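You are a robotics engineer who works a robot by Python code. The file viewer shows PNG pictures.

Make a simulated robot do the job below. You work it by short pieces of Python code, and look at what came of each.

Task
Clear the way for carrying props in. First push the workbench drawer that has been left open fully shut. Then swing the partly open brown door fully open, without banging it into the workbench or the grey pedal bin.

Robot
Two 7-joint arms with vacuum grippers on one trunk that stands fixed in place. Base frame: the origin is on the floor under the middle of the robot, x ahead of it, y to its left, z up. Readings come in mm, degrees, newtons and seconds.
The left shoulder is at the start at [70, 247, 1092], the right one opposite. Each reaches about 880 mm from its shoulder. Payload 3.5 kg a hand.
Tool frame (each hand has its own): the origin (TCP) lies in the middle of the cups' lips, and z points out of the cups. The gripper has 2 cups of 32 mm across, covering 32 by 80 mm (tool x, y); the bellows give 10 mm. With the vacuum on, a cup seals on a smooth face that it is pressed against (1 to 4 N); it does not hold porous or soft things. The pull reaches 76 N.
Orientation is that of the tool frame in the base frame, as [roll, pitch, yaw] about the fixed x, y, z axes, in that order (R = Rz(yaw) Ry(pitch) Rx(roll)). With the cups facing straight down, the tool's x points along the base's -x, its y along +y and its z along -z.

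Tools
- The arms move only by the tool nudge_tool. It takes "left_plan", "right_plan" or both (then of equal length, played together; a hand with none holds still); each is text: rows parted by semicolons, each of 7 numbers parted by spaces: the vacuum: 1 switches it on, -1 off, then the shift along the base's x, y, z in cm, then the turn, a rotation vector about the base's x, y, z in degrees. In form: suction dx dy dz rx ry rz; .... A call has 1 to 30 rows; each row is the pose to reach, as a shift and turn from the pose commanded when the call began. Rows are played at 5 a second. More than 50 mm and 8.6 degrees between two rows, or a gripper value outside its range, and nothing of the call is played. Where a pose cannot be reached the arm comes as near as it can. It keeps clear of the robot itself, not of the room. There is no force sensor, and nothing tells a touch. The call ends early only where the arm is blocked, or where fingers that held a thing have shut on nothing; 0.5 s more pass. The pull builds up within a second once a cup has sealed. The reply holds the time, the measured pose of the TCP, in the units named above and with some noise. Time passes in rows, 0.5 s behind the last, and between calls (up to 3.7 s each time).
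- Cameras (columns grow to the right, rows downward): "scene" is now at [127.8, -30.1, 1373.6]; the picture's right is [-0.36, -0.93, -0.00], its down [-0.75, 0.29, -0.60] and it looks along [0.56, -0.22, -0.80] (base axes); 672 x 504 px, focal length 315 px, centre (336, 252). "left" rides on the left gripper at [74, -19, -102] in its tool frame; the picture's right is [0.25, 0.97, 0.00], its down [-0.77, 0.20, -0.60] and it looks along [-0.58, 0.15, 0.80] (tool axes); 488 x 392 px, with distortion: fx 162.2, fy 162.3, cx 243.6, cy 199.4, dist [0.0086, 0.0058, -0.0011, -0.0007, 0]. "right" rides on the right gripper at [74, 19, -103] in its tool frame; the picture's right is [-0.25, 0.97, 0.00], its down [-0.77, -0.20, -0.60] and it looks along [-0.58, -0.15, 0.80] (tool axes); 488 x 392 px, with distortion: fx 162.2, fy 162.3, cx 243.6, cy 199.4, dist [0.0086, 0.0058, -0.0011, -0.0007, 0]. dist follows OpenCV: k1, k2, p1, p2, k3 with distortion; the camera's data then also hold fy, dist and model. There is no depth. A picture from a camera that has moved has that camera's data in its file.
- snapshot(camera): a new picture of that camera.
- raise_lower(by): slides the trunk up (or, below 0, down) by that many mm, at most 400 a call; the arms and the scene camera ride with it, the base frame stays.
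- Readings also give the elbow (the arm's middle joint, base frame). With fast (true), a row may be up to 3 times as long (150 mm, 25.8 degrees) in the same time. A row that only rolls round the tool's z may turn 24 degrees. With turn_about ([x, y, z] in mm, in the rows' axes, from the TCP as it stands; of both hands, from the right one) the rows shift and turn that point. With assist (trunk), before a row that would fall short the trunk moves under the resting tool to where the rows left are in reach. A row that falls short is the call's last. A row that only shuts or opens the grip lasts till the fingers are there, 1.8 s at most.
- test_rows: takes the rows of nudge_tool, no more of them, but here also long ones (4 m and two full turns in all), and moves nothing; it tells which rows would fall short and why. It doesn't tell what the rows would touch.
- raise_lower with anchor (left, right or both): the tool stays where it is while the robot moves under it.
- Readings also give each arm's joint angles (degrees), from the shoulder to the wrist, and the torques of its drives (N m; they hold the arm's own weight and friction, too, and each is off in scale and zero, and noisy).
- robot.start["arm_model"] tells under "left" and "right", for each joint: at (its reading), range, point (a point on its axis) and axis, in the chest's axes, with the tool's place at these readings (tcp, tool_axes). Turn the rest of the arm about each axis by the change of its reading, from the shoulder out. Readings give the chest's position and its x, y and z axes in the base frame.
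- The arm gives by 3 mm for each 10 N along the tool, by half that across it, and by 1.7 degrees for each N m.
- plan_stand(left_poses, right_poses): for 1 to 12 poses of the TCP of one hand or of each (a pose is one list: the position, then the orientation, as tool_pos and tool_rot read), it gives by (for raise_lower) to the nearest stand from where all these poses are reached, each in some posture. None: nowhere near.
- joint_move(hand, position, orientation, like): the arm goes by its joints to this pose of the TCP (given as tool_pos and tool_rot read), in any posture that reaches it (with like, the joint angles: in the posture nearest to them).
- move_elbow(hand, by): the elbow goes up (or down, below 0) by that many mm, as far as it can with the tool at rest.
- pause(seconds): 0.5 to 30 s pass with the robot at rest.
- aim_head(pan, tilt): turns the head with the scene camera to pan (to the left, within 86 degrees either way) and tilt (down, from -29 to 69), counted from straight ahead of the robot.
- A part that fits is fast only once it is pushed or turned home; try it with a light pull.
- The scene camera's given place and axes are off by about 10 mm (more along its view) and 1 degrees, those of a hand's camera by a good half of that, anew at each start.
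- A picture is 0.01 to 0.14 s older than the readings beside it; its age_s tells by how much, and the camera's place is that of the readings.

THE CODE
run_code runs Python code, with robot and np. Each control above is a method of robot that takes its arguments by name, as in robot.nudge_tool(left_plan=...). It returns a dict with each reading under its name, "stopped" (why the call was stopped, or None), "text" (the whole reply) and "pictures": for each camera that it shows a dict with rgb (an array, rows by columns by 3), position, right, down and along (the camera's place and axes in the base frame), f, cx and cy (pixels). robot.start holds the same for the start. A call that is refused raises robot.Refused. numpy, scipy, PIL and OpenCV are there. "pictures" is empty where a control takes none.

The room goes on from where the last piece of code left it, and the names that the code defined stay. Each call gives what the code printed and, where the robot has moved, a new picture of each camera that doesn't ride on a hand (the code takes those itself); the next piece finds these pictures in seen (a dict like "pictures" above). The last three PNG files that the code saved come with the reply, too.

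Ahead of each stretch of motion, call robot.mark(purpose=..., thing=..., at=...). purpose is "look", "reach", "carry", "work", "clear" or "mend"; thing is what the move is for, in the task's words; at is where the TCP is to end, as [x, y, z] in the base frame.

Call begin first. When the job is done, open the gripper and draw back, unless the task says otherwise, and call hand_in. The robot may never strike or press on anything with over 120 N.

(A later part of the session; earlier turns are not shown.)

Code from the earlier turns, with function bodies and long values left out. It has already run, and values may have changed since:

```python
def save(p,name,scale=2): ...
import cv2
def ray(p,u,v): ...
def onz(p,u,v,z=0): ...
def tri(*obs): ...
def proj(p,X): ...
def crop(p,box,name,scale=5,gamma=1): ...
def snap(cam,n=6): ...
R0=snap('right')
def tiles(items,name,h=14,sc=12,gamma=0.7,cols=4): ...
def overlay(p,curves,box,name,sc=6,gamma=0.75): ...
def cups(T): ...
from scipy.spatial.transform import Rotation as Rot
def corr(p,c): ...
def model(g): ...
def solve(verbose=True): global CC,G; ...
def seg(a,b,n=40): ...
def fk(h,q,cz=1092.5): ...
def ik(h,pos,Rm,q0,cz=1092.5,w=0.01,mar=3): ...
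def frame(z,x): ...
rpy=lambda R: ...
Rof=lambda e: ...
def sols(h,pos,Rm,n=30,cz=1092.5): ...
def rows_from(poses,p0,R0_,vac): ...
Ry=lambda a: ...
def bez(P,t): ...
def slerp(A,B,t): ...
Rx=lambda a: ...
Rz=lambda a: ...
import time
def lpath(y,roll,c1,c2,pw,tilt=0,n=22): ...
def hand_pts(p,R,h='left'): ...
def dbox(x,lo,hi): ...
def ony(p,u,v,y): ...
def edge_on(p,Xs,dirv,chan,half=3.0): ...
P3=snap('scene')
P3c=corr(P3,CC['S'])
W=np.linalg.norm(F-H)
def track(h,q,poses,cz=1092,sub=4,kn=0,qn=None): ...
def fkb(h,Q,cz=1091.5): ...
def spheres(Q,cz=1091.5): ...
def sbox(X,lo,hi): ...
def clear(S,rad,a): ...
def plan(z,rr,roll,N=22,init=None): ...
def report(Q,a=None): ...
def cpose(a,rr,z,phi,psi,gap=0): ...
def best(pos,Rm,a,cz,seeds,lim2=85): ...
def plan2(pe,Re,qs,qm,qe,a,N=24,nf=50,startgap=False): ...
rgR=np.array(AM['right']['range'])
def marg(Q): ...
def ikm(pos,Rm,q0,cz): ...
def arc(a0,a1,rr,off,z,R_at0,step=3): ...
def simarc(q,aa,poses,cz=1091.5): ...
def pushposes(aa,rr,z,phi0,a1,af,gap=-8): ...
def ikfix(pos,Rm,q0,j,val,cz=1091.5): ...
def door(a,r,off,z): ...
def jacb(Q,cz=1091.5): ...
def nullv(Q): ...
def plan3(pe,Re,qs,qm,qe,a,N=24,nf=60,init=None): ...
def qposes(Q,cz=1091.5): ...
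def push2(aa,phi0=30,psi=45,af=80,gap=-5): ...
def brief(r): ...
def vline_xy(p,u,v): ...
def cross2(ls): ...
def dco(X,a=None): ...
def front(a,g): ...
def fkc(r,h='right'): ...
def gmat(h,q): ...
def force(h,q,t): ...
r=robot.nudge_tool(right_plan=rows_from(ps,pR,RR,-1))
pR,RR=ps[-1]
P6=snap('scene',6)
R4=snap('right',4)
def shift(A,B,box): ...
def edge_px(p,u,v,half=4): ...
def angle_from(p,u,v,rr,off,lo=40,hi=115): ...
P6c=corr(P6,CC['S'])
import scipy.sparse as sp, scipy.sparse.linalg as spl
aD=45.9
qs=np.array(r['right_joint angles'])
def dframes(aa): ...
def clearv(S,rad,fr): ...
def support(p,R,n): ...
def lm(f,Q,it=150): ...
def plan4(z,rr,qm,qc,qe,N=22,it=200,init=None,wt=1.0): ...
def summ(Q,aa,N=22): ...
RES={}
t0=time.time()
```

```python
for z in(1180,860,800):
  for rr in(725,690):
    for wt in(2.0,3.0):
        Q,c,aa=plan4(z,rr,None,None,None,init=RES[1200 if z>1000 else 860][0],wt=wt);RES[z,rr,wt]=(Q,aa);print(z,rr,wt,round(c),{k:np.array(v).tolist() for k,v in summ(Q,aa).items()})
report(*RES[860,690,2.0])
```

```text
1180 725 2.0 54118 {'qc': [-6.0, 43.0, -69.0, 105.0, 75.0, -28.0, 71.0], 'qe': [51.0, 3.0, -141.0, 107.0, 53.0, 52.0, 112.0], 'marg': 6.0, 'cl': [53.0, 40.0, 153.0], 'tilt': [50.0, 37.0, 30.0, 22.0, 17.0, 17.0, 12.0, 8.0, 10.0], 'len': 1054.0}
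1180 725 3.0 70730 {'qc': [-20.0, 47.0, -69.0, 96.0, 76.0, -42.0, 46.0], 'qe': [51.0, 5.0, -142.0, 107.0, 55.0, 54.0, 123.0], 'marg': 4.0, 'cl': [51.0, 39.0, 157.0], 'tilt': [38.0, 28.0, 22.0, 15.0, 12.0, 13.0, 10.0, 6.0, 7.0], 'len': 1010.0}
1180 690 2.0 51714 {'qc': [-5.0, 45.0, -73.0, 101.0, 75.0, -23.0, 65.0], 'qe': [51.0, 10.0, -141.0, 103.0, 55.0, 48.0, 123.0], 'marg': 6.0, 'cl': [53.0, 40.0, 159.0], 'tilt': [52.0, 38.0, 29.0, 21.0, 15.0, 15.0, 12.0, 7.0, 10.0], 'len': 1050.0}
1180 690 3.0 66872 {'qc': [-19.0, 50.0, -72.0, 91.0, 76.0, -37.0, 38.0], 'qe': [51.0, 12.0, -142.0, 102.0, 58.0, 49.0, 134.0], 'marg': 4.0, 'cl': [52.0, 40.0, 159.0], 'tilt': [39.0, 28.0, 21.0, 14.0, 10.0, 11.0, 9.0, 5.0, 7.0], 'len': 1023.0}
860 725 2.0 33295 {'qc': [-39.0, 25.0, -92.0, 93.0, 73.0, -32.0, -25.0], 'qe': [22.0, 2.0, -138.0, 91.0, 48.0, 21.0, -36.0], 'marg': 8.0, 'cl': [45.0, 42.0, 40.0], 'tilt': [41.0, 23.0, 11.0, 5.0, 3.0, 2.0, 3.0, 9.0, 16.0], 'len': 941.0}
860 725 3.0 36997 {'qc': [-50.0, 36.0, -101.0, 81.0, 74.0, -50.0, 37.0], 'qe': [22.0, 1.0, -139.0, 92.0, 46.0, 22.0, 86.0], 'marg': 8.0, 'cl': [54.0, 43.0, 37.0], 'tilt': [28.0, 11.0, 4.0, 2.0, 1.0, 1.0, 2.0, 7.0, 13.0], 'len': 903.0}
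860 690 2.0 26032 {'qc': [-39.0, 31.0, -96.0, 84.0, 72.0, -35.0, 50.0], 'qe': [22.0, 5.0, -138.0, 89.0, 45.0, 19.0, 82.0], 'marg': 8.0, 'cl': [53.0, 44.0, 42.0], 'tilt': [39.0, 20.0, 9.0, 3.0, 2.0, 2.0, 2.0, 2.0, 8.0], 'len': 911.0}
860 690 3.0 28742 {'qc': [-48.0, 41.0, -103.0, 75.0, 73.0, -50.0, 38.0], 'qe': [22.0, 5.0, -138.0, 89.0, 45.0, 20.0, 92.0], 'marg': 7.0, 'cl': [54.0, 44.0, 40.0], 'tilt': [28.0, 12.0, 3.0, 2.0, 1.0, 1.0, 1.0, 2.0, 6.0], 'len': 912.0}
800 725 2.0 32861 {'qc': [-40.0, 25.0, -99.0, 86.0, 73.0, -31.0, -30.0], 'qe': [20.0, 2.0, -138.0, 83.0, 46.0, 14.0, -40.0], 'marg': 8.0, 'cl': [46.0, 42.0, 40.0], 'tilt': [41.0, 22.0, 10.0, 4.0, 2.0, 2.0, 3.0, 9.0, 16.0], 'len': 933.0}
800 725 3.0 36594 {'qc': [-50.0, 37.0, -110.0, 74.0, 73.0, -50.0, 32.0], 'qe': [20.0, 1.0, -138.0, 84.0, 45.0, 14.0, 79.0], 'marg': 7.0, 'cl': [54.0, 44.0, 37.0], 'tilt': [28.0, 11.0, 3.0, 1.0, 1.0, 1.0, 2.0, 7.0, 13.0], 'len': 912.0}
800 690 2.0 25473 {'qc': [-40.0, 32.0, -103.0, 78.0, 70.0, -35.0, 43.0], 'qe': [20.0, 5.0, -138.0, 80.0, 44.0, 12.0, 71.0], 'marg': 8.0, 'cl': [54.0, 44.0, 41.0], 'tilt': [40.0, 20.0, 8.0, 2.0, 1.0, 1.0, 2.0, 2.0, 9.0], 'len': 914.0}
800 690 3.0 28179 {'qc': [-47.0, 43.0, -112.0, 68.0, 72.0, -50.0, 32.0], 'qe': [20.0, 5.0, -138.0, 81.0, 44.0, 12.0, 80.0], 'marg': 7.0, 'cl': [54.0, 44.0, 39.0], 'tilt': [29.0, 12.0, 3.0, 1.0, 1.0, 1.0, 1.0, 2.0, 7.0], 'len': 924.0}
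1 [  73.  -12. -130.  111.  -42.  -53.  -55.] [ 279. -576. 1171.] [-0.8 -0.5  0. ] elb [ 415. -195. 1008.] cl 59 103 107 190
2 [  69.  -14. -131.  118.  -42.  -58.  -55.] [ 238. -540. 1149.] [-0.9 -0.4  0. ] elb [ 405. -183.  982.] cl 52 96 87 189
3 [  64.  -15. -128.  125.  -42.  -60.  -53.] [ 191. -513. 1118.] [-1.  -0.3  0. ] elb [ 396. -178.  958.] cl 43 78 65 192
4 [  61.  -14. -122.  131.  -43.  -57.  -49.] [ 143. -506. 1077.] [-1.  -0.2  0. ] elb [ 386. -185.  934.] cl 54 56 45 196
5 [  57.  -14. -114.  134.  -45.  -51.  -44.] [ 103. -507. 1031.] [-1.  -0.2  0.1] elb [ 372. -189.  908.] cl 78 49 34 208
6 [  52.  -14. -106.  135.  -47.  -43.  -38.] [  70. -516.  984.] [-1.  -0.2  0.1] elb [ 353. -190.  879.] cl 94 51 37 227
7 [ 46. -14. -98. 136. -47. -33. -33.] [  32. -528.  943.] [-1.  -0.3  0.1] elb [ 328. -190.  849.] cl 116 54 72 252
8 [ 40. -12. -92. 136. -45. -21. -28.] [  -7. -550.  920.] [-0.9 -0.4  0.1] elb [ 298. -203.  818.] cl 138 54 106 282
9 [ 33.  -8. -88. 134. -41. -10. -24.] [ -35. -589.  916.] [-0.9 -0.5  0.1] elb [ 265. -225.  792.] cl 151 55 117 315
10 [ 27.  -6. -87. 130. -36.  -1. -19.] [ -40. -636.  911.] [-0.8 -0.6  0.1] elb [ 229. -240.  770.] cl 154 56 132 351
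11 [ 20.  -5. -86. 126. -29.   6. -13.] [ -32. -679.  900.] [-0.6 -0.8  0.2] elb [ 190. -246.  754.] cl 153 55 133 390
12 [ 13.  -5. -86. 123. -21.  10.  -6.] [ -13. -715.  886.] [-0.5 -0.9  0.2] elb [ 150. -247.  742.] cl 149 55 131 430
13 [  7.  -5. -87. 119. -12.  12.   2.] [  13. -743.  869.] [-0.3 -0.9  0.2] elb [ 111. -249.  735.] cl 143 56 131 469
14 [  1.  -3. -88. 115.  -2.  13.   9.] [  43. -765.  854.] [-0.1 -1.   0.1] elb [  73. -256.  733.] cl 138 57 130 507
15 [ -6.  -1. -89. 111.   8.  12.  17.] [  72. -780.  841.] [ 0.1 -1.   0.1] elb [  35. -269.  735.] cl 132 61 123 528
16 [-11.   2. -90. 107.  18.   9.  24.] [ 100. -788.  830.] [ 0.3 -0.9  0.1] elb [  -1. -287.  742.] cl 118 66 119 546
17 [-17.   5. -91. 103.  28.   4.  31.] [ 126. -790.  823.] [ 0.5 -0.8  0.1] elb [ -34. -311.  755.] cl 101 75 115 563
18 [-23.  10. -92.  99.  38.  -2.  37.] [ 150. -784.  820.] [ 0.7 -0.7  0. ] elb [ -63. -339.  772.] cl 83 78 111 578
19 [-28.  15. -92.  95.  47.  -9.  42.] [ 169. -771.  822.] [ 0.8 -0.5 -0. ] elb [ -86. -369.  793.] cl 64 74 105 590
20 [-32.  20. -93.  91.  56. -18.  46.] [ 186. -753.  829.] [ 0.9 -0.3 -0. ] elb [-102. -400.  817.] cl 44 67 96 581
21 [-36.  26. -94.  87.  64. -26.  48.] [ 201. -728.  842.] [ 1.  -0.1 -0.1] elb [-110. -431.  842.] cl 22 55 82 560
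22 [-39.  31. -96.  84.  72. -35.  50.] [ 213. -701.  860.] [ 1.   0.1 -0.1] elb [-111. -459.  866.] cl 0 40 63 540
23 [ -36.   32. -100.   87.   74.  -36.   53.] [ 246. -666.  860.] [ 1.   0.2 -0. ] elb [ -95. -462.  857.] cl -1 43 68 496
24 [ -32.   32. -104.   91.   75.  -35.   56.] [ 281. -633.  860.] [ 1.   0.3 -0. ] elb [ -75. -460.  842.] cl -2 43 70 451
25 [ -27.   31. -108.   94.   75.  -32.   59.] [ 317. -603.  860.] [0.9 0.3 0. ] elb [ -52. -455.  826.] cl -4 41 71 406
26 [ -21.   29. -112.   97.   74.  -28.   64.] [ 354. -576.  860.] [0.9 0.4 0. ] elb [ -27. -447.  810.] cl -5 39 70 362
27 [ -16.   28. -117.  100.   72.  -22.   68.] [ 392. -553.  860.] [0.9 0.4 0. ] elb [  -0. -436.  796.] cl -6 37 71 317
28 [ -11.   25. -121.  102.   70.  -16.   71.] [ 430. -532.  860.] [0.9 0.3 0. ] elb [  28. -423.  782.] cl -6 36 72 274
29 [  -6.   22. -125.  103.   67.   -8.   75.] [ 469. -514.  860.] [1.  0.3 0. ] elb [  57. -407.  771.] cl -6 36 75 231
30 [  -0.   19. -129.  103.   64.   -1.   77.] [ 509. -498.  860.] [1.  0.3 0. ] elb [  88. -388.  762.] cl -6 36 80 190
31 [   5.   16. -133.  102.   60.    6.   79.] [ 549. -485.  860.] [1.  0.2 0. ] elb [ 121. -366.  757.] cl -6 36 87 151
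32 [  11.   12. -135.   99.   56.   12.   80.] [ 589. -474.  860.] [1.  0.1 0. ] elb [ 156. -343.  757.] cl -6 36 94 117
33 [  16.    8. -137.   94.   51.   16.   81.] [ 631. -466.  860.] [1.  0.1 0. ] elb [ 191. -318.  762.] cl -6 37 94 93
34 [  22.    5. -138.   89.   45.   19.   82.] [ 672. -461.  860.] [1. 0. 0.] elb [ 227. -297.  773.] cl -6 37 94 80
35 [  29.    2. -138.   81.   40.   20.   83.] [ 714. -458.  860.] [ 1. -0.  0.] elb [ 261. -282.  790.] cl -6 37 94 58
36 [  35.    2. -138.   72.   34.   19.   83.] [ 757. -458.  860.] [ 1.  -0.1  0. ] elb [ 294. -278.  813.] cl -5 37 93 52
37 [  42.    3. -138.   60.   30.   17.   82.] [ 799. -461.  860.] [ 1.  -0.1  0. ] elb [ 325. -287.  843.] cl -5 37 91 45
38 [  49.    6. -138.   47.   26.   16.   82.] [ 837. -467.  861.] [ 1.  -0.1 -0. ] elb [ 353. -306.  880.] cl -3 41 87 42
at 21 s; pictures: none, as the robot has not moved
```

```python
z3,r3=820,685
Q,c,aa=plan4(z3,r3,None,None,None,init=RES[800,690,2.0][0],wt=2.4,it=300);print(c,summ(Q,aa))
from scipy.interpolate import CubicSpline
N=22;Qa=np.vstack([qs,Q[:N]]);cs=CubicSpline(np.arange(N+1),Qa)
tt=np.linspace(0,N-0.75,400);pp,RRr,_=fkb('right',cs(tt))
ds=np.maximum(np.linalg.norm(np.diff(pp,axis=0),axis=1)/48,np.degrees(Rot.from_matrix(RRr[1:]@RRr[:-1].transpose(0,2,1)).magnitude())/8.3);sc=np.r_[0,np.cumsum(ds)];print('rows needed',sc[-1])
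wts=np.r_[0.6,np.ones(28),0.6];tk=np.interp(np.cumsum(wts)/wts.sum()*sc[-1],sc,tt)
psA=qposes(cs(tk))
psP=qposes(Q[N-1:]);aaP=aa[N-1:]
Qs=track('right',qs,psA+psP,1091.5);report(Qs,np.r_[[aD]*len(psA),aaP])
print(robot.test_rows(right_plan=rows_from(psA,pR,RR,-1))['text'])
print(robot.test_rows(right_plan=rows_from(psA[1::2]+psP[:8]+psP[8::2],pR,RR,-1))['text'])
S,rad,_,_,_=spheres(Qs[:34])
overlay(corr(R4,CC['R']),[S[8:,[0,10]].reshape(-1,3)],(0,0,488,392),'t1.png',2)
```

```text
26413.175063446946 {'qc': array([ -43.,   37., -104.,   75.,   72.,  -42.,   39.]), 'qe': array([  21.,    5., -138.,   83.,   44.,   14.,   78.]), 'marg': np.float64(8.0), 'cl': (np.float64(54.0), np.float64(44.0), np.float64(41.0)), 'tilt': array([34., 16.,  6.,  2.,  1.,  1.,  2.,  2.,  7.]), 'len': np.float64(917.0)}
rows needed 29.39328673958765
1 [  75.  -11. -130.  107.  -42.  -50.  -55.] [ 299. -597. 1180.] [-0.8 -0.6  0. ] elb [ 419. -203. 1022.] cl 60 104 116 192
2 [  71.  -13. -131.  113.  -42.  -54.  -55.] [ 266. -564. 1164.] [-0.9 -0.5  0. ] elb [ 411. -191.  997.] cl 57 102 102 189
3 [  67.  -14. -131.  119.  -42.  -58.  -55.] [ 233. -536. 1145.] [-0.9 -0.4  0. ] elb [ 403. -182.  975.] cl 50 94 83 189
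4 [  64.  -15. -129.  125.  -42.  -59.  -53.] [ 196. -515. 1121.] [-1.  -0.3  0. ] elb [ 395. -179.  955.] cl 43 80 66 192
5 [  61.  -14. -125.  129.  -43.  -58.  -51.] [ 159. -507. 1092.] [-1.  -0.2  0. ] elb [ 387. -183.  936.] cl 48 63 52 196
6 [  58.  -14. -119.  133.  -44.  -55.  -47.] [ 125. -506. 1058.] [-1.  -0.2  0.1] elb [ 377. -188.  916.] cl 65 51 37 204
7 [  54.  -14. -113.  135.  -46.  -50.  -43.] [  94. -509. 1021.] [-1.  -0.2  0.1] elb [ 363. -190.  892.] cl 83 49 33 217
8 [  49.  -14. -106.  136.  -47.  -43.  -38.] [  65. -517.  983.] [-1.  -0.2  0.1] elb [ 344. -191.  867.] cl 97 51 41 236
9 [  44.  -14. -100.  136.  -48.  -34.  -33.] [  31. -527.  950.] [-1.  -0.3  0.1] elb [ 320. -192.  840.] cl 117 53 71 260
10 [ 38. -12. -94. 136. -47. -23. -29.] [  -8. -547.  930.] [-0.9 -0.3  0.1] elb [ 289. -204.  811.] cl 139 54 105 291
11 [ 31.  -8. -91. 134. -43. -13. -25.] [ -36. -584.  925.] [-0.9 -0.5  0.2] elb [ 254. -225.  784.] cl 153 55 118 326
12 [ 25.  -6. -89. 131. -39.  -5. -21.] [ -43. -625.  922.] [-0.8 -0.6  0.2] elb [ 221. -239.  766.] cl 156 56 131 359
13 [ 20.  -5. -88. 128. -34.   0. -17.] [ -40. -660.  915.] [-0.7 -0.7  0.2] elb [ 190. -244.  754.] cl 156 55 135 390
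14 [ 15.  -5. -88. 125. -29.   4. -12.] [ -30. -689.  905.] [-0.6 -0.8  0.2] elb [ 159. -246.  744.] cl 155 55 132 421
15 [ 10.  -5. -89. 122. -24.   6.  -7.] [ -15. -714.  893.] [-0.5 -0.9  0.2] elb [ 130. -246.  738.] cl 152 55 131 450
16 [  5.  -5. -90. 119. -18.   8.  -3.] [   3. -735.  879.] [-0.3 -0.9  0.2] elb [ 102. -247.  734.] cl 147 56 132 478
17 [  1.  -5. -91. 116. -12.   8.   2.] [  23. -751.  865.] [-0.2 -1.   0.2] elb [  74. -249.  733.] cl 143 58 135 506
18 [ -4.  -4. -92. 113.  -5.   8.   7.] [  43. -765.  852.] [-0.1 -1.   0.2] elb [  46. -254.  734.] cl 139 61 130 522
19 [ -8.  -3. -93. 110.   1.   7.  12.] [  63. -775.  839.] [ 0.1 -1.   0.2] elb [  20. -262.  737.] cl 135 64 128 535
20 [-13.  -1. -94. 107.   8.   5.  17.] [  82. -782.  827.] [ 0.2 -1.   0.2] elb [  -6. -273.  742.] cl 126 68 127 548
21 [-17.   1. -94. 104.  14.   2.  21.] [ 100. -787.  817.] [ 0.4 -0.9  0.1] elb [ -30. -287.  750.] cl 117 73 127 561
22 [-21.   4. -95. 101.  21.  -1.  25.] [ 117. -788.  808.] [ 0.5 -0.9  0.1] elb [ -52. -303.  759.] cl 107 79 126 572
23 [-24.   7. -96.  98.  27.  -5.  29.] [ 132. -787.  801.] [ 0.6 -0.8  0.1] elb [ -72. -321.  771.] cl 96 82 126 582
24 [-28.  10. -97.  95.  32.  -9.  32.] [ 146. -783.  796.] [ 0.7 -0.7  0. ] elb [ -89. -341.  784.] cl 85 83 125 591
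25 [-31.  14. -98.  92.  38. -13.  34.] [ 159. -777.  793.] [ 0.8 -0.6 -0. ] elb [-102. -362.  799.] cl 74 81 123 598
26 [-34.  18. -99.  89.  43. -18.  37.] [ 171. -769.  793.] [ 0.9 -0.5 -0. ] elb [-113. -384.  816.] cl 63 79 121 600
27 [ -37.   22. -101.   86.   48.  -24.   38.] [ 181. -759.  794.] [ 0.9 -0.3 -0.1] elb [-120. -406.  833.] cl 51 75 117 588
28 [ -40.   26. -102.   83.   53.  -29.   40.] [ 192. -746.  798.] [ 1.  -0.2 -0.1] elb [-124. -428.  851.] cl 38 69 111 576
29 [ -42.   30. -104.   80.   58.  -34.   41.] [ 202. -731.  804.] [ 1.  -0.1 -0.1] elb [-124. -450.  868.] cl 24 60 103 562
30 [ -44.   32. -105.   79.   61.  -38.   41.] [ 208. -722.  809.] [ 1.   0.  -0.1] elb [-122. -462.  879.] cl 16 54 98 554
31 [ -46.   37. -107.   76.   66.  -44.   42.] [ 218. -703.  820.] [ 1.   0.2 -0.1] elb [-117. -485.  900.] cl -1 42 85 539
32 [ -43.   38. -111.   79.   68.  -45.   45.] [ 251. -668.  820.] [ 1.   0.3 -0.1] elb [-102. -488.  889.] cl -2 43 90 495
33 [ -38.   37. -114.   83.   69.  -44.   48.] [ 286. -636.  820.] [ 0.9  0.4 -0. ] elb [ -84. -485.  873.] cl -3 42 94 450
34 [ -32.   36. -118.   86.   68.  -40.   52.] [ 322. -606.  820.] [ 0.9  0.4 -0. ] elb [ -64. -479.  854.] cl -5 40 97 406
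35 [ -27.   34. -121.   90.   66.  -36.   57.] [ 358. -580.  820.] [0.9 0.4 0. ] elb [ -43. -469.  834.] cl -6 38 99 361
36 [ -21.   32. -125.   93.   64.  -29.   62.] [ 395. -557.  820.] [0.9 0.4 0. ] elb [ -20. -456.  815.] cl -6 36 102 317
37 [ -16.   29. -129.   95.   61.  -23.   66.] [ 433. -536.  820.] [0.9 0.4 0. ] elb [   4. -441.  797.] cl -6 36 105 274
38 [ -11.   26. -132.   97.   58.  -15.   70.] [ 471. -518.  820.] [0.9 0.3 0. ] elb [  31. -424.  783.] cl -7 36 109 232
39 [  -6.   23. -136.   98.   55.   -8.   74.] [ 510. -503.  820.] [1.  0.3 0. ] elb [  60. -406.  771.] cl -6 36 115 192
40 [  -0.   20. -139.   96.   51.   -1.   77.] [ 550. -490.  820.] [1.  0.2 0. ] elb [  92. -387.  762.] cl -6 36 123 154
41 [   5.   16. -142.   94.   47.    4.   79.] [ 591. -479.  820.] [1.  0.1 0. ] elb [ 127. -366.  758.] cl -6 36 133 121
42 [  11.   13. -144.   90.   43.    8.   82.] [ 632. -471.  820.] [1.  0.1 0. ] elb [ 163. -345.  760.] cl -6 36 133 97
43 [  18.   10. -145.   84.   38.   11.   83.] [ 673. -466.  820.] [1. 0. 0.] elb [ 200. -325.  767.] cl -6 37 133 84
44 [  24.    8. -146.   76.   33.   11.   85.] [ 715. -463.  820.] [ 1. -0.  0.] elb [ 237. -311.  781.] cl -6 37 133 62
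45 [  31.    7. -146.   67.   29.   10.   85.] [ 757. -463.  820.] [ 1.  -0.1  0. ] elb [ 274. -305.  803.] cl -6 37 133 56
46 [  39.    8. -146.   55.   25.    8.   85.] [ 799. -466.  820.] [ 1.  -0.1 -0. ] elb [ 311. -311.  834.] cl -5 37 131 46
47 [  47.   10. -146.   40.   22.    6.   85.] [ 836. -472.  822.] [ 1.  -0.1 -0.1] elb [ 344. -326.  875.] cl -3 41 125 41
every row is in reach
every row is in reach
at 21 s; pictures: scene, t1.png
```

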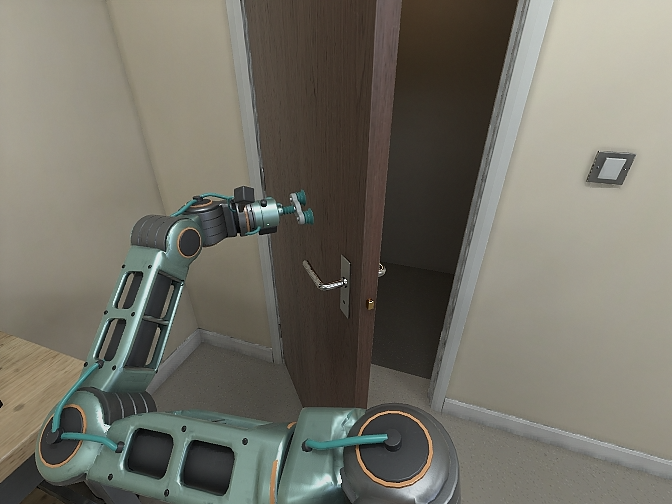

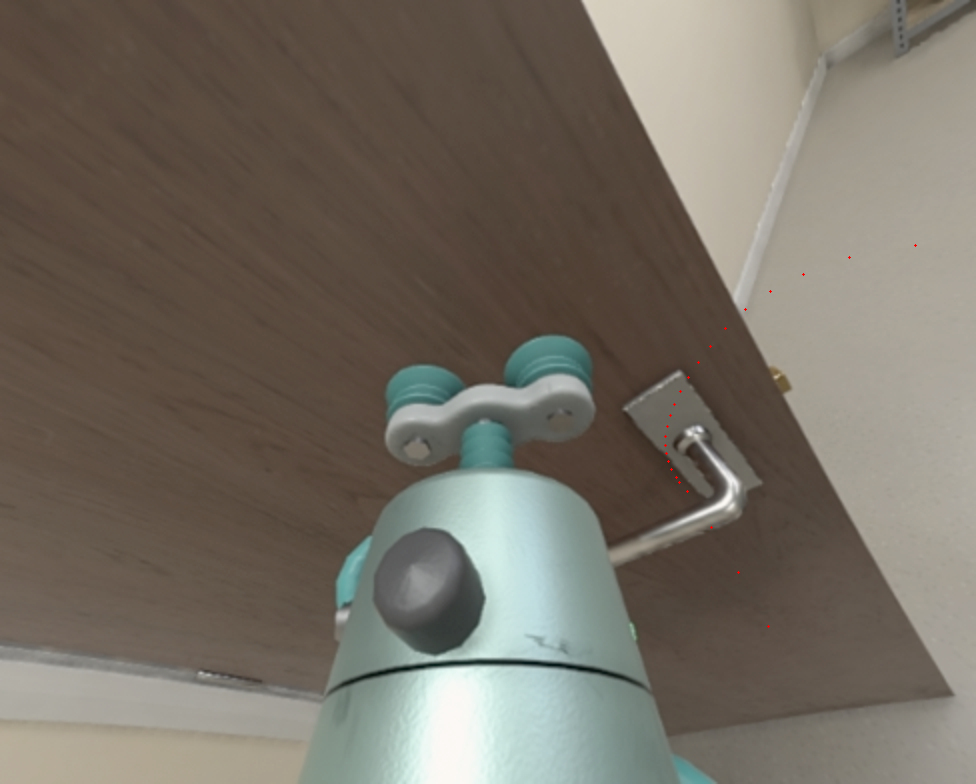

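```python
overlay(P3c,[S[8:,[0,6,10]].reshape(-1,3),S[18:,10]+[-70,0,-50]],(0,0,700,600),'t1.png',2)
overlay(corr(R0,CC['R']),[S[8:,[0,6,10]].reshape(-1,3)],(0,-100,488,392),'t2.png',2)
```

```text
at 21 s; pictures: t1.png, t2.png
```

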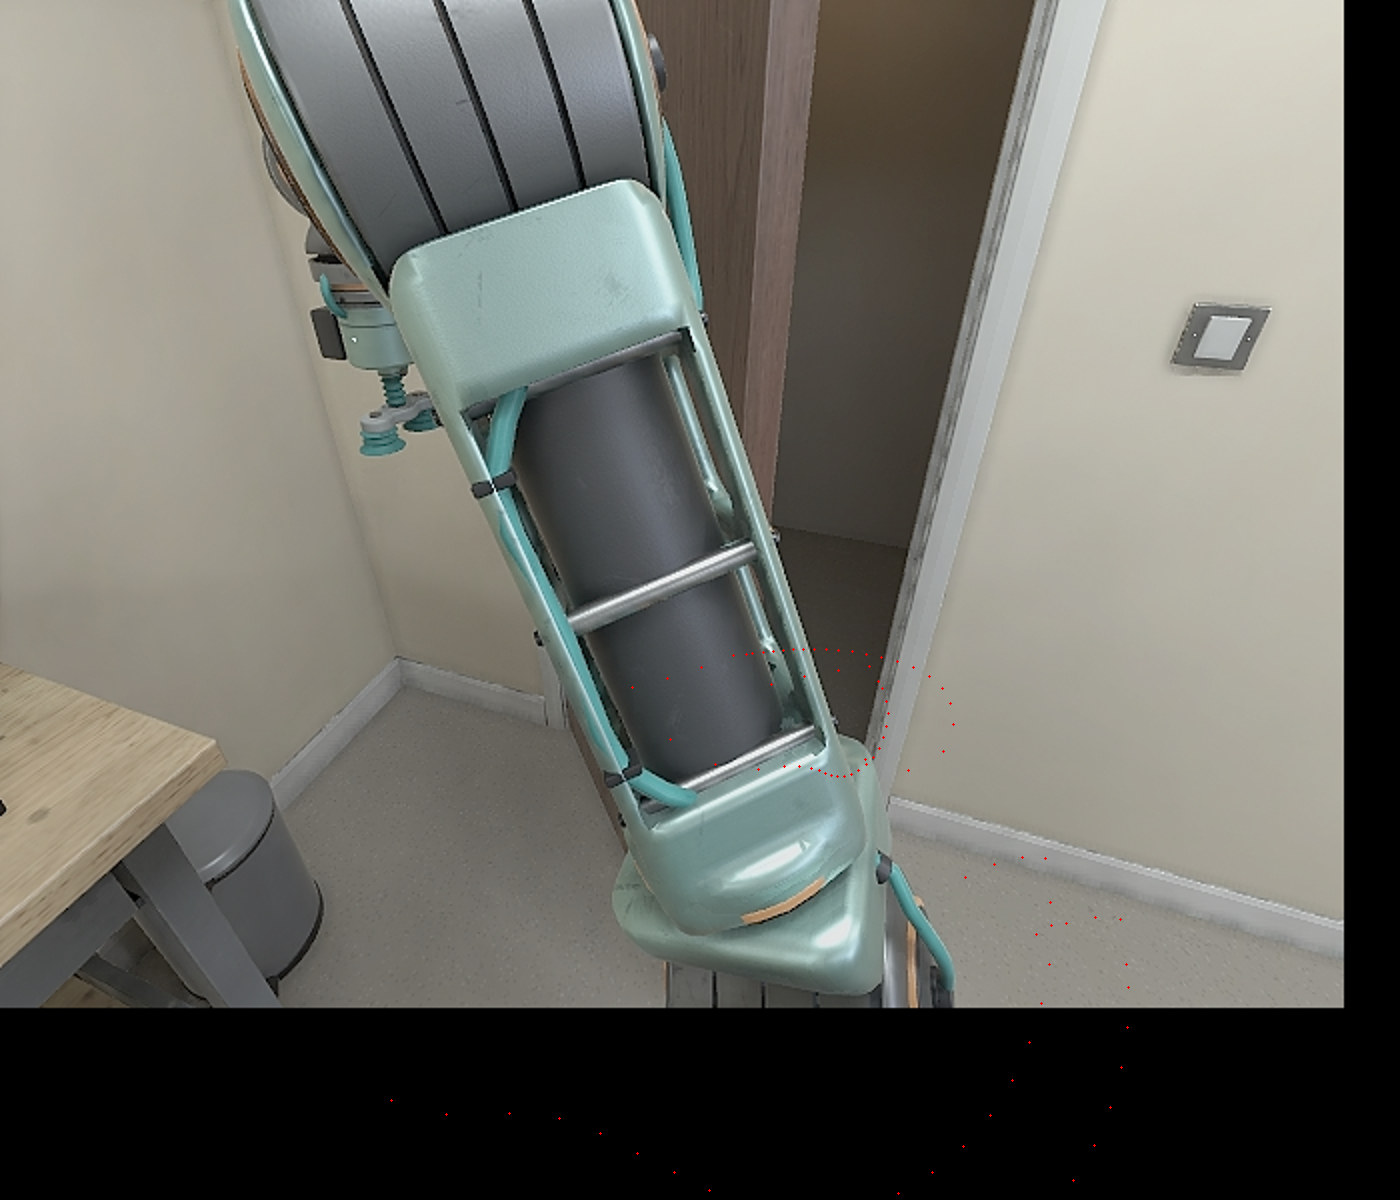

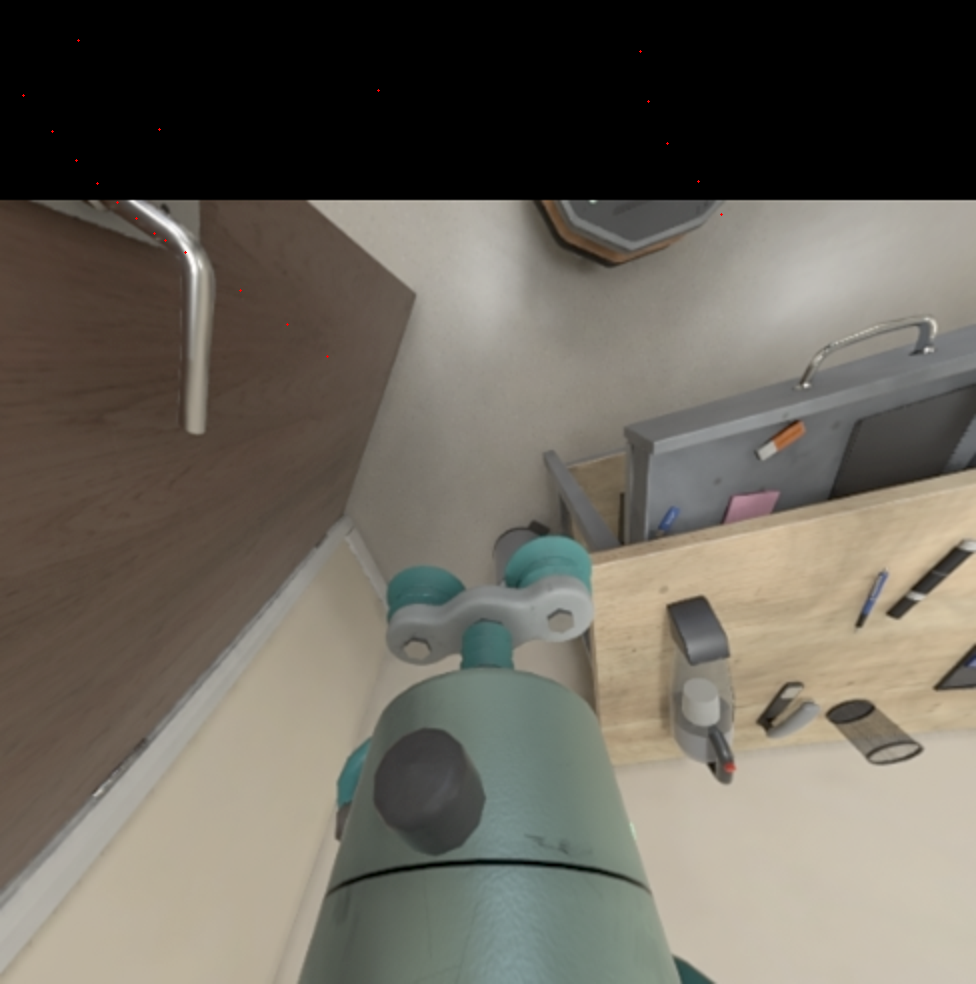

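```python
robot.mark(purpose='reach',thing='brown door',at=psA[-1][0].round().tolist())
r=robot.nudge_tool(right_plan=rows_from(psA,pR,RR,-1));print(r['text']);pR,RR=psA[-1];print(pR,rpy(RR))
R5=snap('right',3);P7=snap('scene',3);save(R5,'r5.png')
print(angle_from(corr(P7,CC['S']),*edge_px(P7,394,100),W,-40))
```

```text
time: 27.0
left_tool_pos: [585.7, 170.8, 792.6]
left_tool_rot: [-90.0, -45.0, -90.1]
left_joint angles: [28.1, 32.5, 104.3, 105.3, -66.6, 30.3, -24.4]
left_joint torques: [11.66, 2.57, 4.86, 7.22, -0.85, -0.69, 0.02]
left_elbow: [226.4, 411.8, 815.3]
right_tool_pos: [207.1, -720.7, 809.8]
right_tool_rot: [-112.7, -73.6, -67.0]
right_joint angles: [-43.2, 31.8, -103.9, 78.9, 62.0, -37.2, 40.8]
right_joint torques: [-6.46, 13.11, 5.24, 5.87, -0.83, -0.88, -0.24]
right_elbow: [-121.9, -462.2, 875.7]
right joints allow a turn about the tool's z of: [140.0, -240.0]
trunk travel left (down, up): [-588.0, 252.0]
chest position: [0.2, 0.3, 1091.5]
chest axes: [[1.0, 0.0, 0.0], [0.0, 1.0, 0.0001], [0.0, -0.0001, 1.0]]
head pan, tilt: [-72.1, 29.9]
[ 208.1 -721.9  808.8] [-112.4  -73.7  -67.3]
46.15
at 27 s; pictures: scene, r5.png
```

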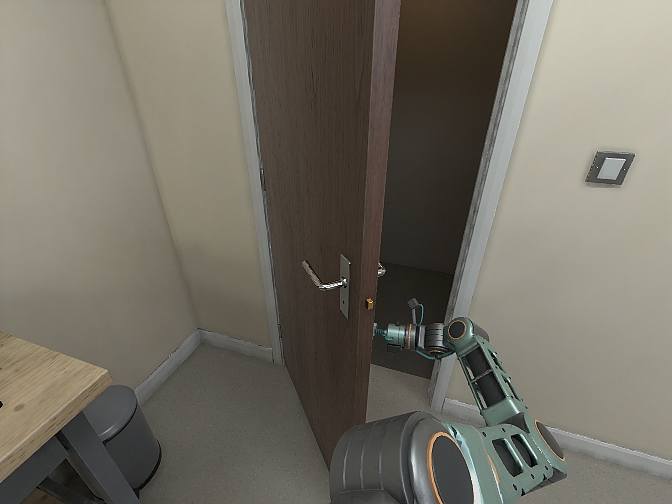

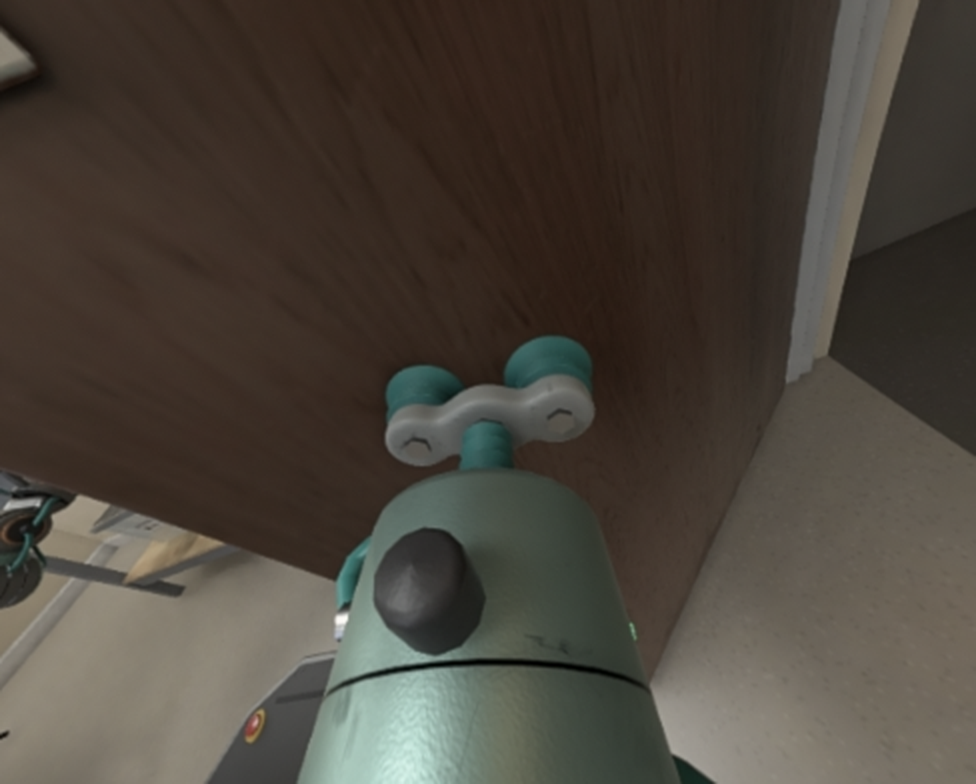

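```python
def Fd(a):
    _,d,n=door(a,0,0,0);return frame(n,[0,0,1])
def split(Rrel):
    z=Rrel[:,2];ax=np.cross([0,0,1],z);an=np.arccos(np.clip(z[2],-1,1));tv=ax/np.linalg.norm(ax)*an
    Rr=Rot.from_rotvec(-tv).as_matrix()@Rrel;return np.degrees(tv[:2]),np.degrees(np.arctan2(Rr[1,0],Rr[0,0]))
tv0,roll0=split(Fd(aD).T@RR);print(tv0,roll0)
for (p,R),a in list(zip(psP,aaP))[::2]: print(round(a),split(Fd(a).T@R))
tvc=split(Fd(aD).T@psP[0][1])[0]
def back(a,gap=0,tv=None):
    if tv is None: tv=tvc*1.08*np.clip((68-a)/(68-aD),0,1)**1.7
    R=Fd(a)@Rot.from_rotvec(np.radians(np.r_[tv,0])).as_matrix()@Rz(roll0);p,d,n=door(a,r3,-41-gap,z3)
    return p-n*support(np.zeros(3),R,n),R
v=np.r_[0.3,0.45,0.6,0.8,1.0,np.full(18,1.1),0.9,0.7,0.5,0.3];a_s=aD+np.cumsum(v);print(a_s[-1])
psB=[back(aD,10,tv0*.7+tvc*1.08*.3),back(aD,4,tv0*.35+tvc*1.08*.65),back(aD)]+[back(a) for a in a_s]
later=np.arange(73,106,4.)
qs=np.array(r['right_joint angles']);Qs=track('right',qs,psB+[back(a) for a in later],1091.5);al=np.r_[[aD]*3,a_s,later];ix=list(range(0,30,3))+list(range(30,len(al)));report(Qs[ix],al[ix])
print(robot.test_rows(right_plan=rows_from(psB,pR,RR,-1))['text'],robot.test_rows(right_plan=rows_from(psB[1::2]+[back(a) for a in later],pR,RR,-1))['text'])
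```

```text
[-42.8  -6.8] 17.5302842517452
46 (array([-33.8,  -6.4]), np.float64(21.604179370231137))
53 (array([-16. ,  -2.2]), np.float64(26.40038471810346))
60 (array([-5.5,  0.4]), np.float64(31.339613988544283))
67 (array([-1.3,  1.1]), np.float64(37.598126071080365))
74 (array([-0.5,  1.1]), np.float64(46.46491160644684))
81 (array([-0.6,  1.1]), np.float64(59.454169799922305))
88 (array([-0.4,  1.6]), np.float64(76.61241070607626))
95 (array([1.2, 1.2]), np.float64(92.52142665399629))
102 (array([ 5.8, -3.1]), np.float64(103.26307282390405))
71.25
1 [ -44.   32. -103.   80.   63.  -38.   42.] [ 208. -714.  820.] [ 1.   0.1 -0.1] elb [-124. -462.  881.] cl 11 51 86 550
2 [ -45.   35. -105.   79.   65.  -41.   40.] [ 219. -702.  820.] [ 1.   0.1 -0.1] elb [-119. -475.  890.] cl 1 43 80 536
3 [ -43.   35. -107.   81.   66.  -41.   40.] [ 236. -683.  820.] [ 1.   0.2 -0.1] elb [-113. -475.  885.] cl 0 44 82 513
4 [ -40.   35. -111.   84.   66.  -41.   41.] [ 267. -653.  820.] [ 1.   0.3 -0.1] elb [-100. -475.  873.] cl -1 45 84 473
5 [ -36.   35. -115.   88.   66.  -39.   43.] [ 300. -623.  820.] [ 0.9  0.3 -0.1] elb [ -83. -473.  860.] cl -2 44 85 431
6 [ -32.   34. -119.   90.   65.  -36.   44.] [ 334. -596.  820.] [ 0.9  0.4 -0. ] elb [ -64. -471.  846.] cl -4 42 84 389
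7 [ -27.   34. -123.   93.   63.  -33.   46.] [ 370. -572.  820.] [ 0.9  0.4 -0. ] elb [ -43. -467.  832.] cl -5 39 84 346
8 [ -22.   33. -127.   94.   61.  -28.   47.] [ 406. -551.  820.] [ 0.9  0.4 -0. ] elb [ -20. -460.  818.] cl -6 37 84 305
9 [ -17.   31. -131.   96.   58.  -22.   48.] [ 442. -532.  820.] [ 0.9  0.4 -0. ] elb [   2. -449.  804.] cl -6 36 83 264
10 [ -13.   29. -135.   98.   55.  -16.   48.] [ 471. -518.  820.] [ 0.9  0.3 -0. ] elb [  21. -437.  792.] cl -6 36 83 231
11 [ -10.   27. -138.   98.   52.  -11.   48.] [ 500. -507.  820.] [ 1.   0.3 -0. ] elb [  40. -426.  782.] cl -6 36 83 200
12 [  -4.   24. -143.   98.   47.   -3.   46.] [ 545. -491.  820.] [ 1.   0.2 -0. ] elb [  74. -409.  772.] cl -6 36 83 154
13 [   4.   19. -145.   94.   44.    4.   40.] [ 591. -479.  820.] [ 1.   0.2 -0. ] elb [ 118. -381.  763.] cl -6 36 84 112
14 [  12.   14. -146.   89.   41.   10.   33.] [ 638. -470.  820.] [ 1.   0.1 -0. ] elb [ 165. -351.  762.] cl -5 37 84 81
15 [  20.   10. -146.   82.   37.   13.   23.] [ 686. -465.  820.] [ 1.  0. -0.] elb [ 211. -323.  771.] cl -5 37 84 70
16 [  27.    7. -146.   73.   31.   13.   14.] [ 734. -462.  820.] [ 1.  -0.1 -0. ] elb [ 254. -305.  790.] cl -5 37 84 57
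17 [  35.    5. -146.   62.   24.   10.    5.] [ 782. -463.  820.] [ 1.  -0.1 -0. ] elb [ 296. -297.  818.] cl -5 37 84 42
18 [  45.    7. -146.   44.   17.    2.   -2.] [ 830. -468.  820.] [ 1.  -0.2 -0. ] elb [ 339. -305.  861.] cl -5 37 84 21
19 [  62.   14. -146.    8.   12.  -16.  -10.] [ 867. -472.  824.] [ 1.  -0.3 -0. ] elb [ 386. -348.  955.] cl 6 48 85 11
every row is in reach right hand would fall short: row 24 (row 24: joint 3 at its end (1 is at the shoulder); short by 11.0 mm and 1.0 degrees; the last pose is in reach with the trunk moved by -50.0 mm; with assist the robot looks for a place from which the rows are in reach)
at 27 s; pictures: scene
```

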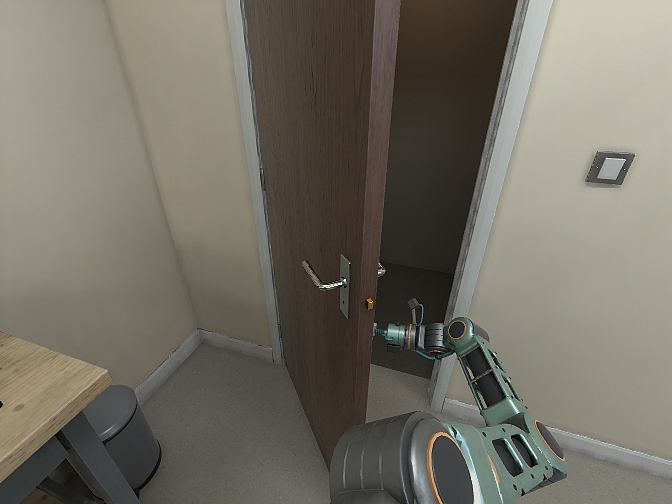

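```python
robot.mark(purpose='work',thing='brown door',at=psB[-1][0].round().tolist())
r=robot.nudge_tool(right_plan=rows_from(psB,pR,RR,-1));print(r['text']);pR,RR=psB[-1];aH=a_s[-1];print(pR,rpy(RR))
R6=snap('right',3);P8=snap('scene',4);save(R6,'r6.png');save(P8,'s8.png')
print(force('right',r['right_joint angles'],r['right_joint torques']))
```

```text
time: 33.4
left_tool_pos: [585.7, 170.8, 792.7]
left_tool_rot: [-90.0, -45.0, -90.1]
left_joint angles: [28.1, 32.5, 104.3, 105.3, -66.6, 30.3, -24.3]
left_joint torques: [10.88, 2.4, 4.64, 7.28, -0.83, -0.84, 0.05]
left_elbow: [226.4, 411.8, 815.3]
right_tool_pos: [480.4, -514.9, 820.1]
right_tool_rot: [-89.9, -72.4, -71.2]
right_joint angles: [-10.7, 26.5, -133.9, 97.8, 57.0, -13.4, 47.2]
right_joint torques: [5.4, 13.0, 3.27, 7.82, -0.94, -0.8, -0.11]
right_elbow: [32.7, -424.5, 784.3]
right joints allow a turn about the tool's z of: [130.0, -230.0]
trunk travel left (down, up): [-588.0, 252.0]
chest position: [0.2, 0.3, 1091.8]
chest axes: [[1.0, 0.0, 0.0], [0.0, 1.0, 0.0001], [0.0, -0.0001, 1.0]]
head pan, tilt: [-72.1, 29.9]
[ 480.  -514.6  820. ] [-90.  -72.5 -71.2]
(array([6.3, 1. , 1.8]), array([2.1, 0.5, 6.3]), array([-0.7, -1.4,  0. ,  0.7, -0.1,  0.1, -0.1]))
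at 33 s; pictures: scene, r6.png, s8.png
```

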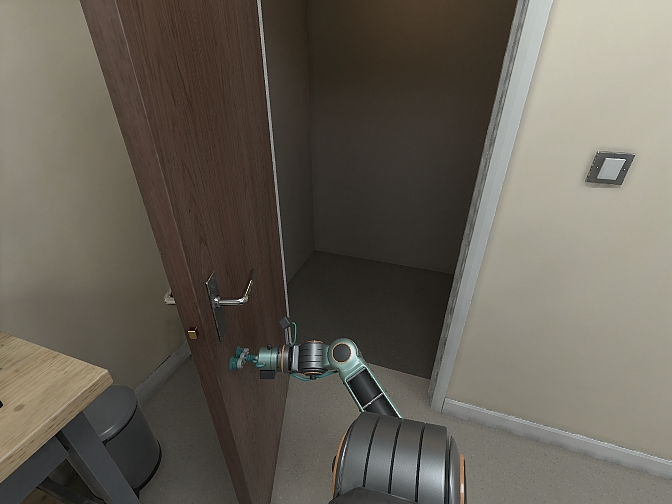

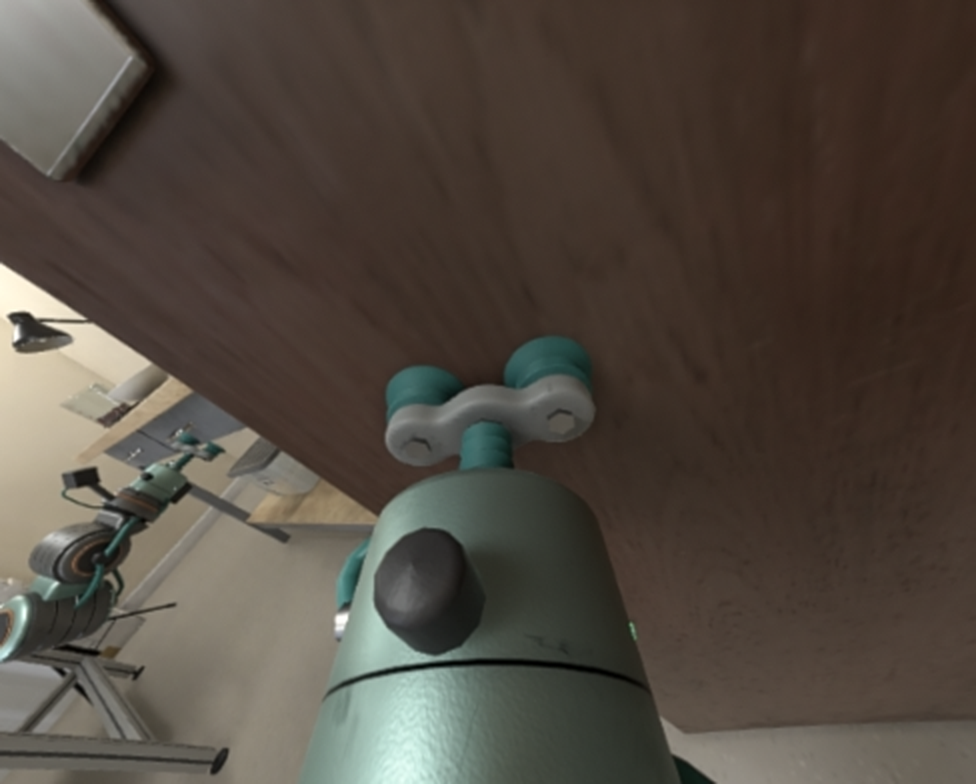

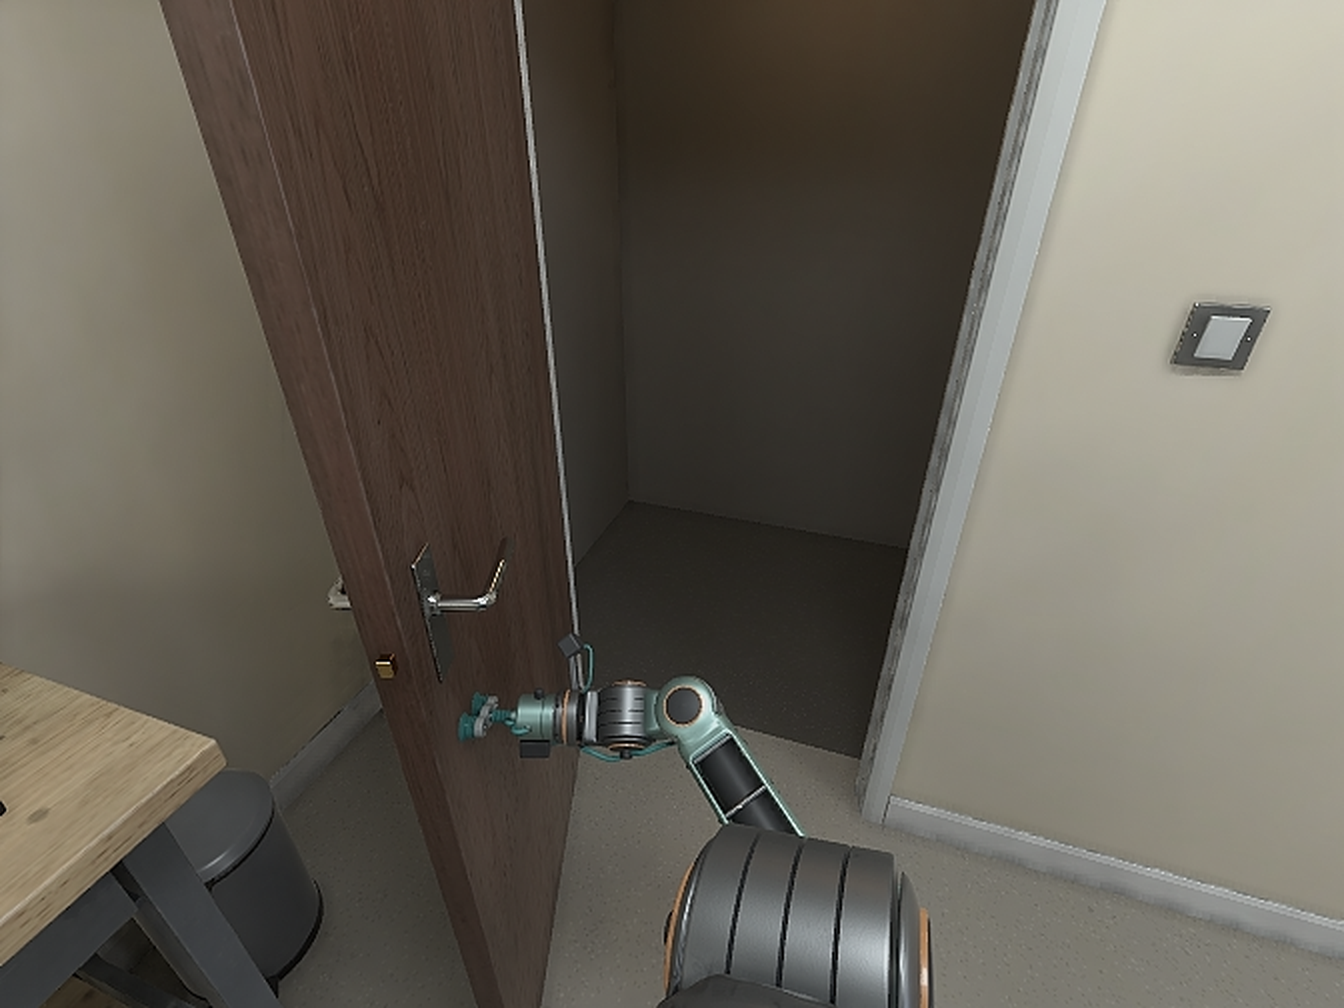

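```python
P8c=corr(P8,CC['S']);R6c=corr(R6,CC['R'])
for u,v in((84,15),(124,140),(155,240)):
    uv=edge_px(P8,u,v);print(uv,angle_from(P8c,*uv,W,0))
_,d,n=door(aH,0,0,0)
g6=R6['rgb'].astype(float).mean(2)
e=edge_on(R6c,[door(aH,W,-40,z)[0] for z in np.linspace(760,915,10)],d,g6,6);print('hand: edge offset along d',e)
print('cup gap',dco(np.array(r['right_tool_pos']),aH))
print('plate corner',[ (dco(X,aH),e) for X,e in [tri((P8c,440/2,683/2),(R6c,57/2,181/2))]])
def onplane(p,u,v,P_,n_):
    o,d_=ray(p,u,v);return o+d_*((P_-o)@n_)/(d_@n_)
print('latch',dco(onplane(P8c,384/2,668/2,door(aH,W+12,0,0)[0],d),aH))
cv=[seg(door(aH,W,o_,100)[0],door(aH,W,o_,1500)[0],60) for o_ in(0,-40)]+[seg(door(aH,0,-40,8)[0],door(aH,W,-40,8)[0]),seg(door(aH,0,-40,8)[0],door(aH,0,-40,1500)[0])]
overlay(P8c,cv,(60,150,340,504),'t1.png',4)
L4=snap('left',2);save(L4,'l4.png')
```

```text
(np.float64(84.38067061143984), 15.5) 71.2
(np.float64(124.00966183574879), 140.5) 71.2
(np.float64(155.58904109589042), 240.5) 71.2
hand: edge offset along d [-1.6 -0.6  1.3  1.7  1.7  1.3  1.4  1.8  1.8  1.8]
cup gap [684.6 -40.8 820.1]
plate corner [(array([742.1, -43.1, 930.8]), [1.7, 1.7])]
latch [ 793.4  -21.4 1003.8]
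at 33 s; pictures: t1.png, l4.png
```

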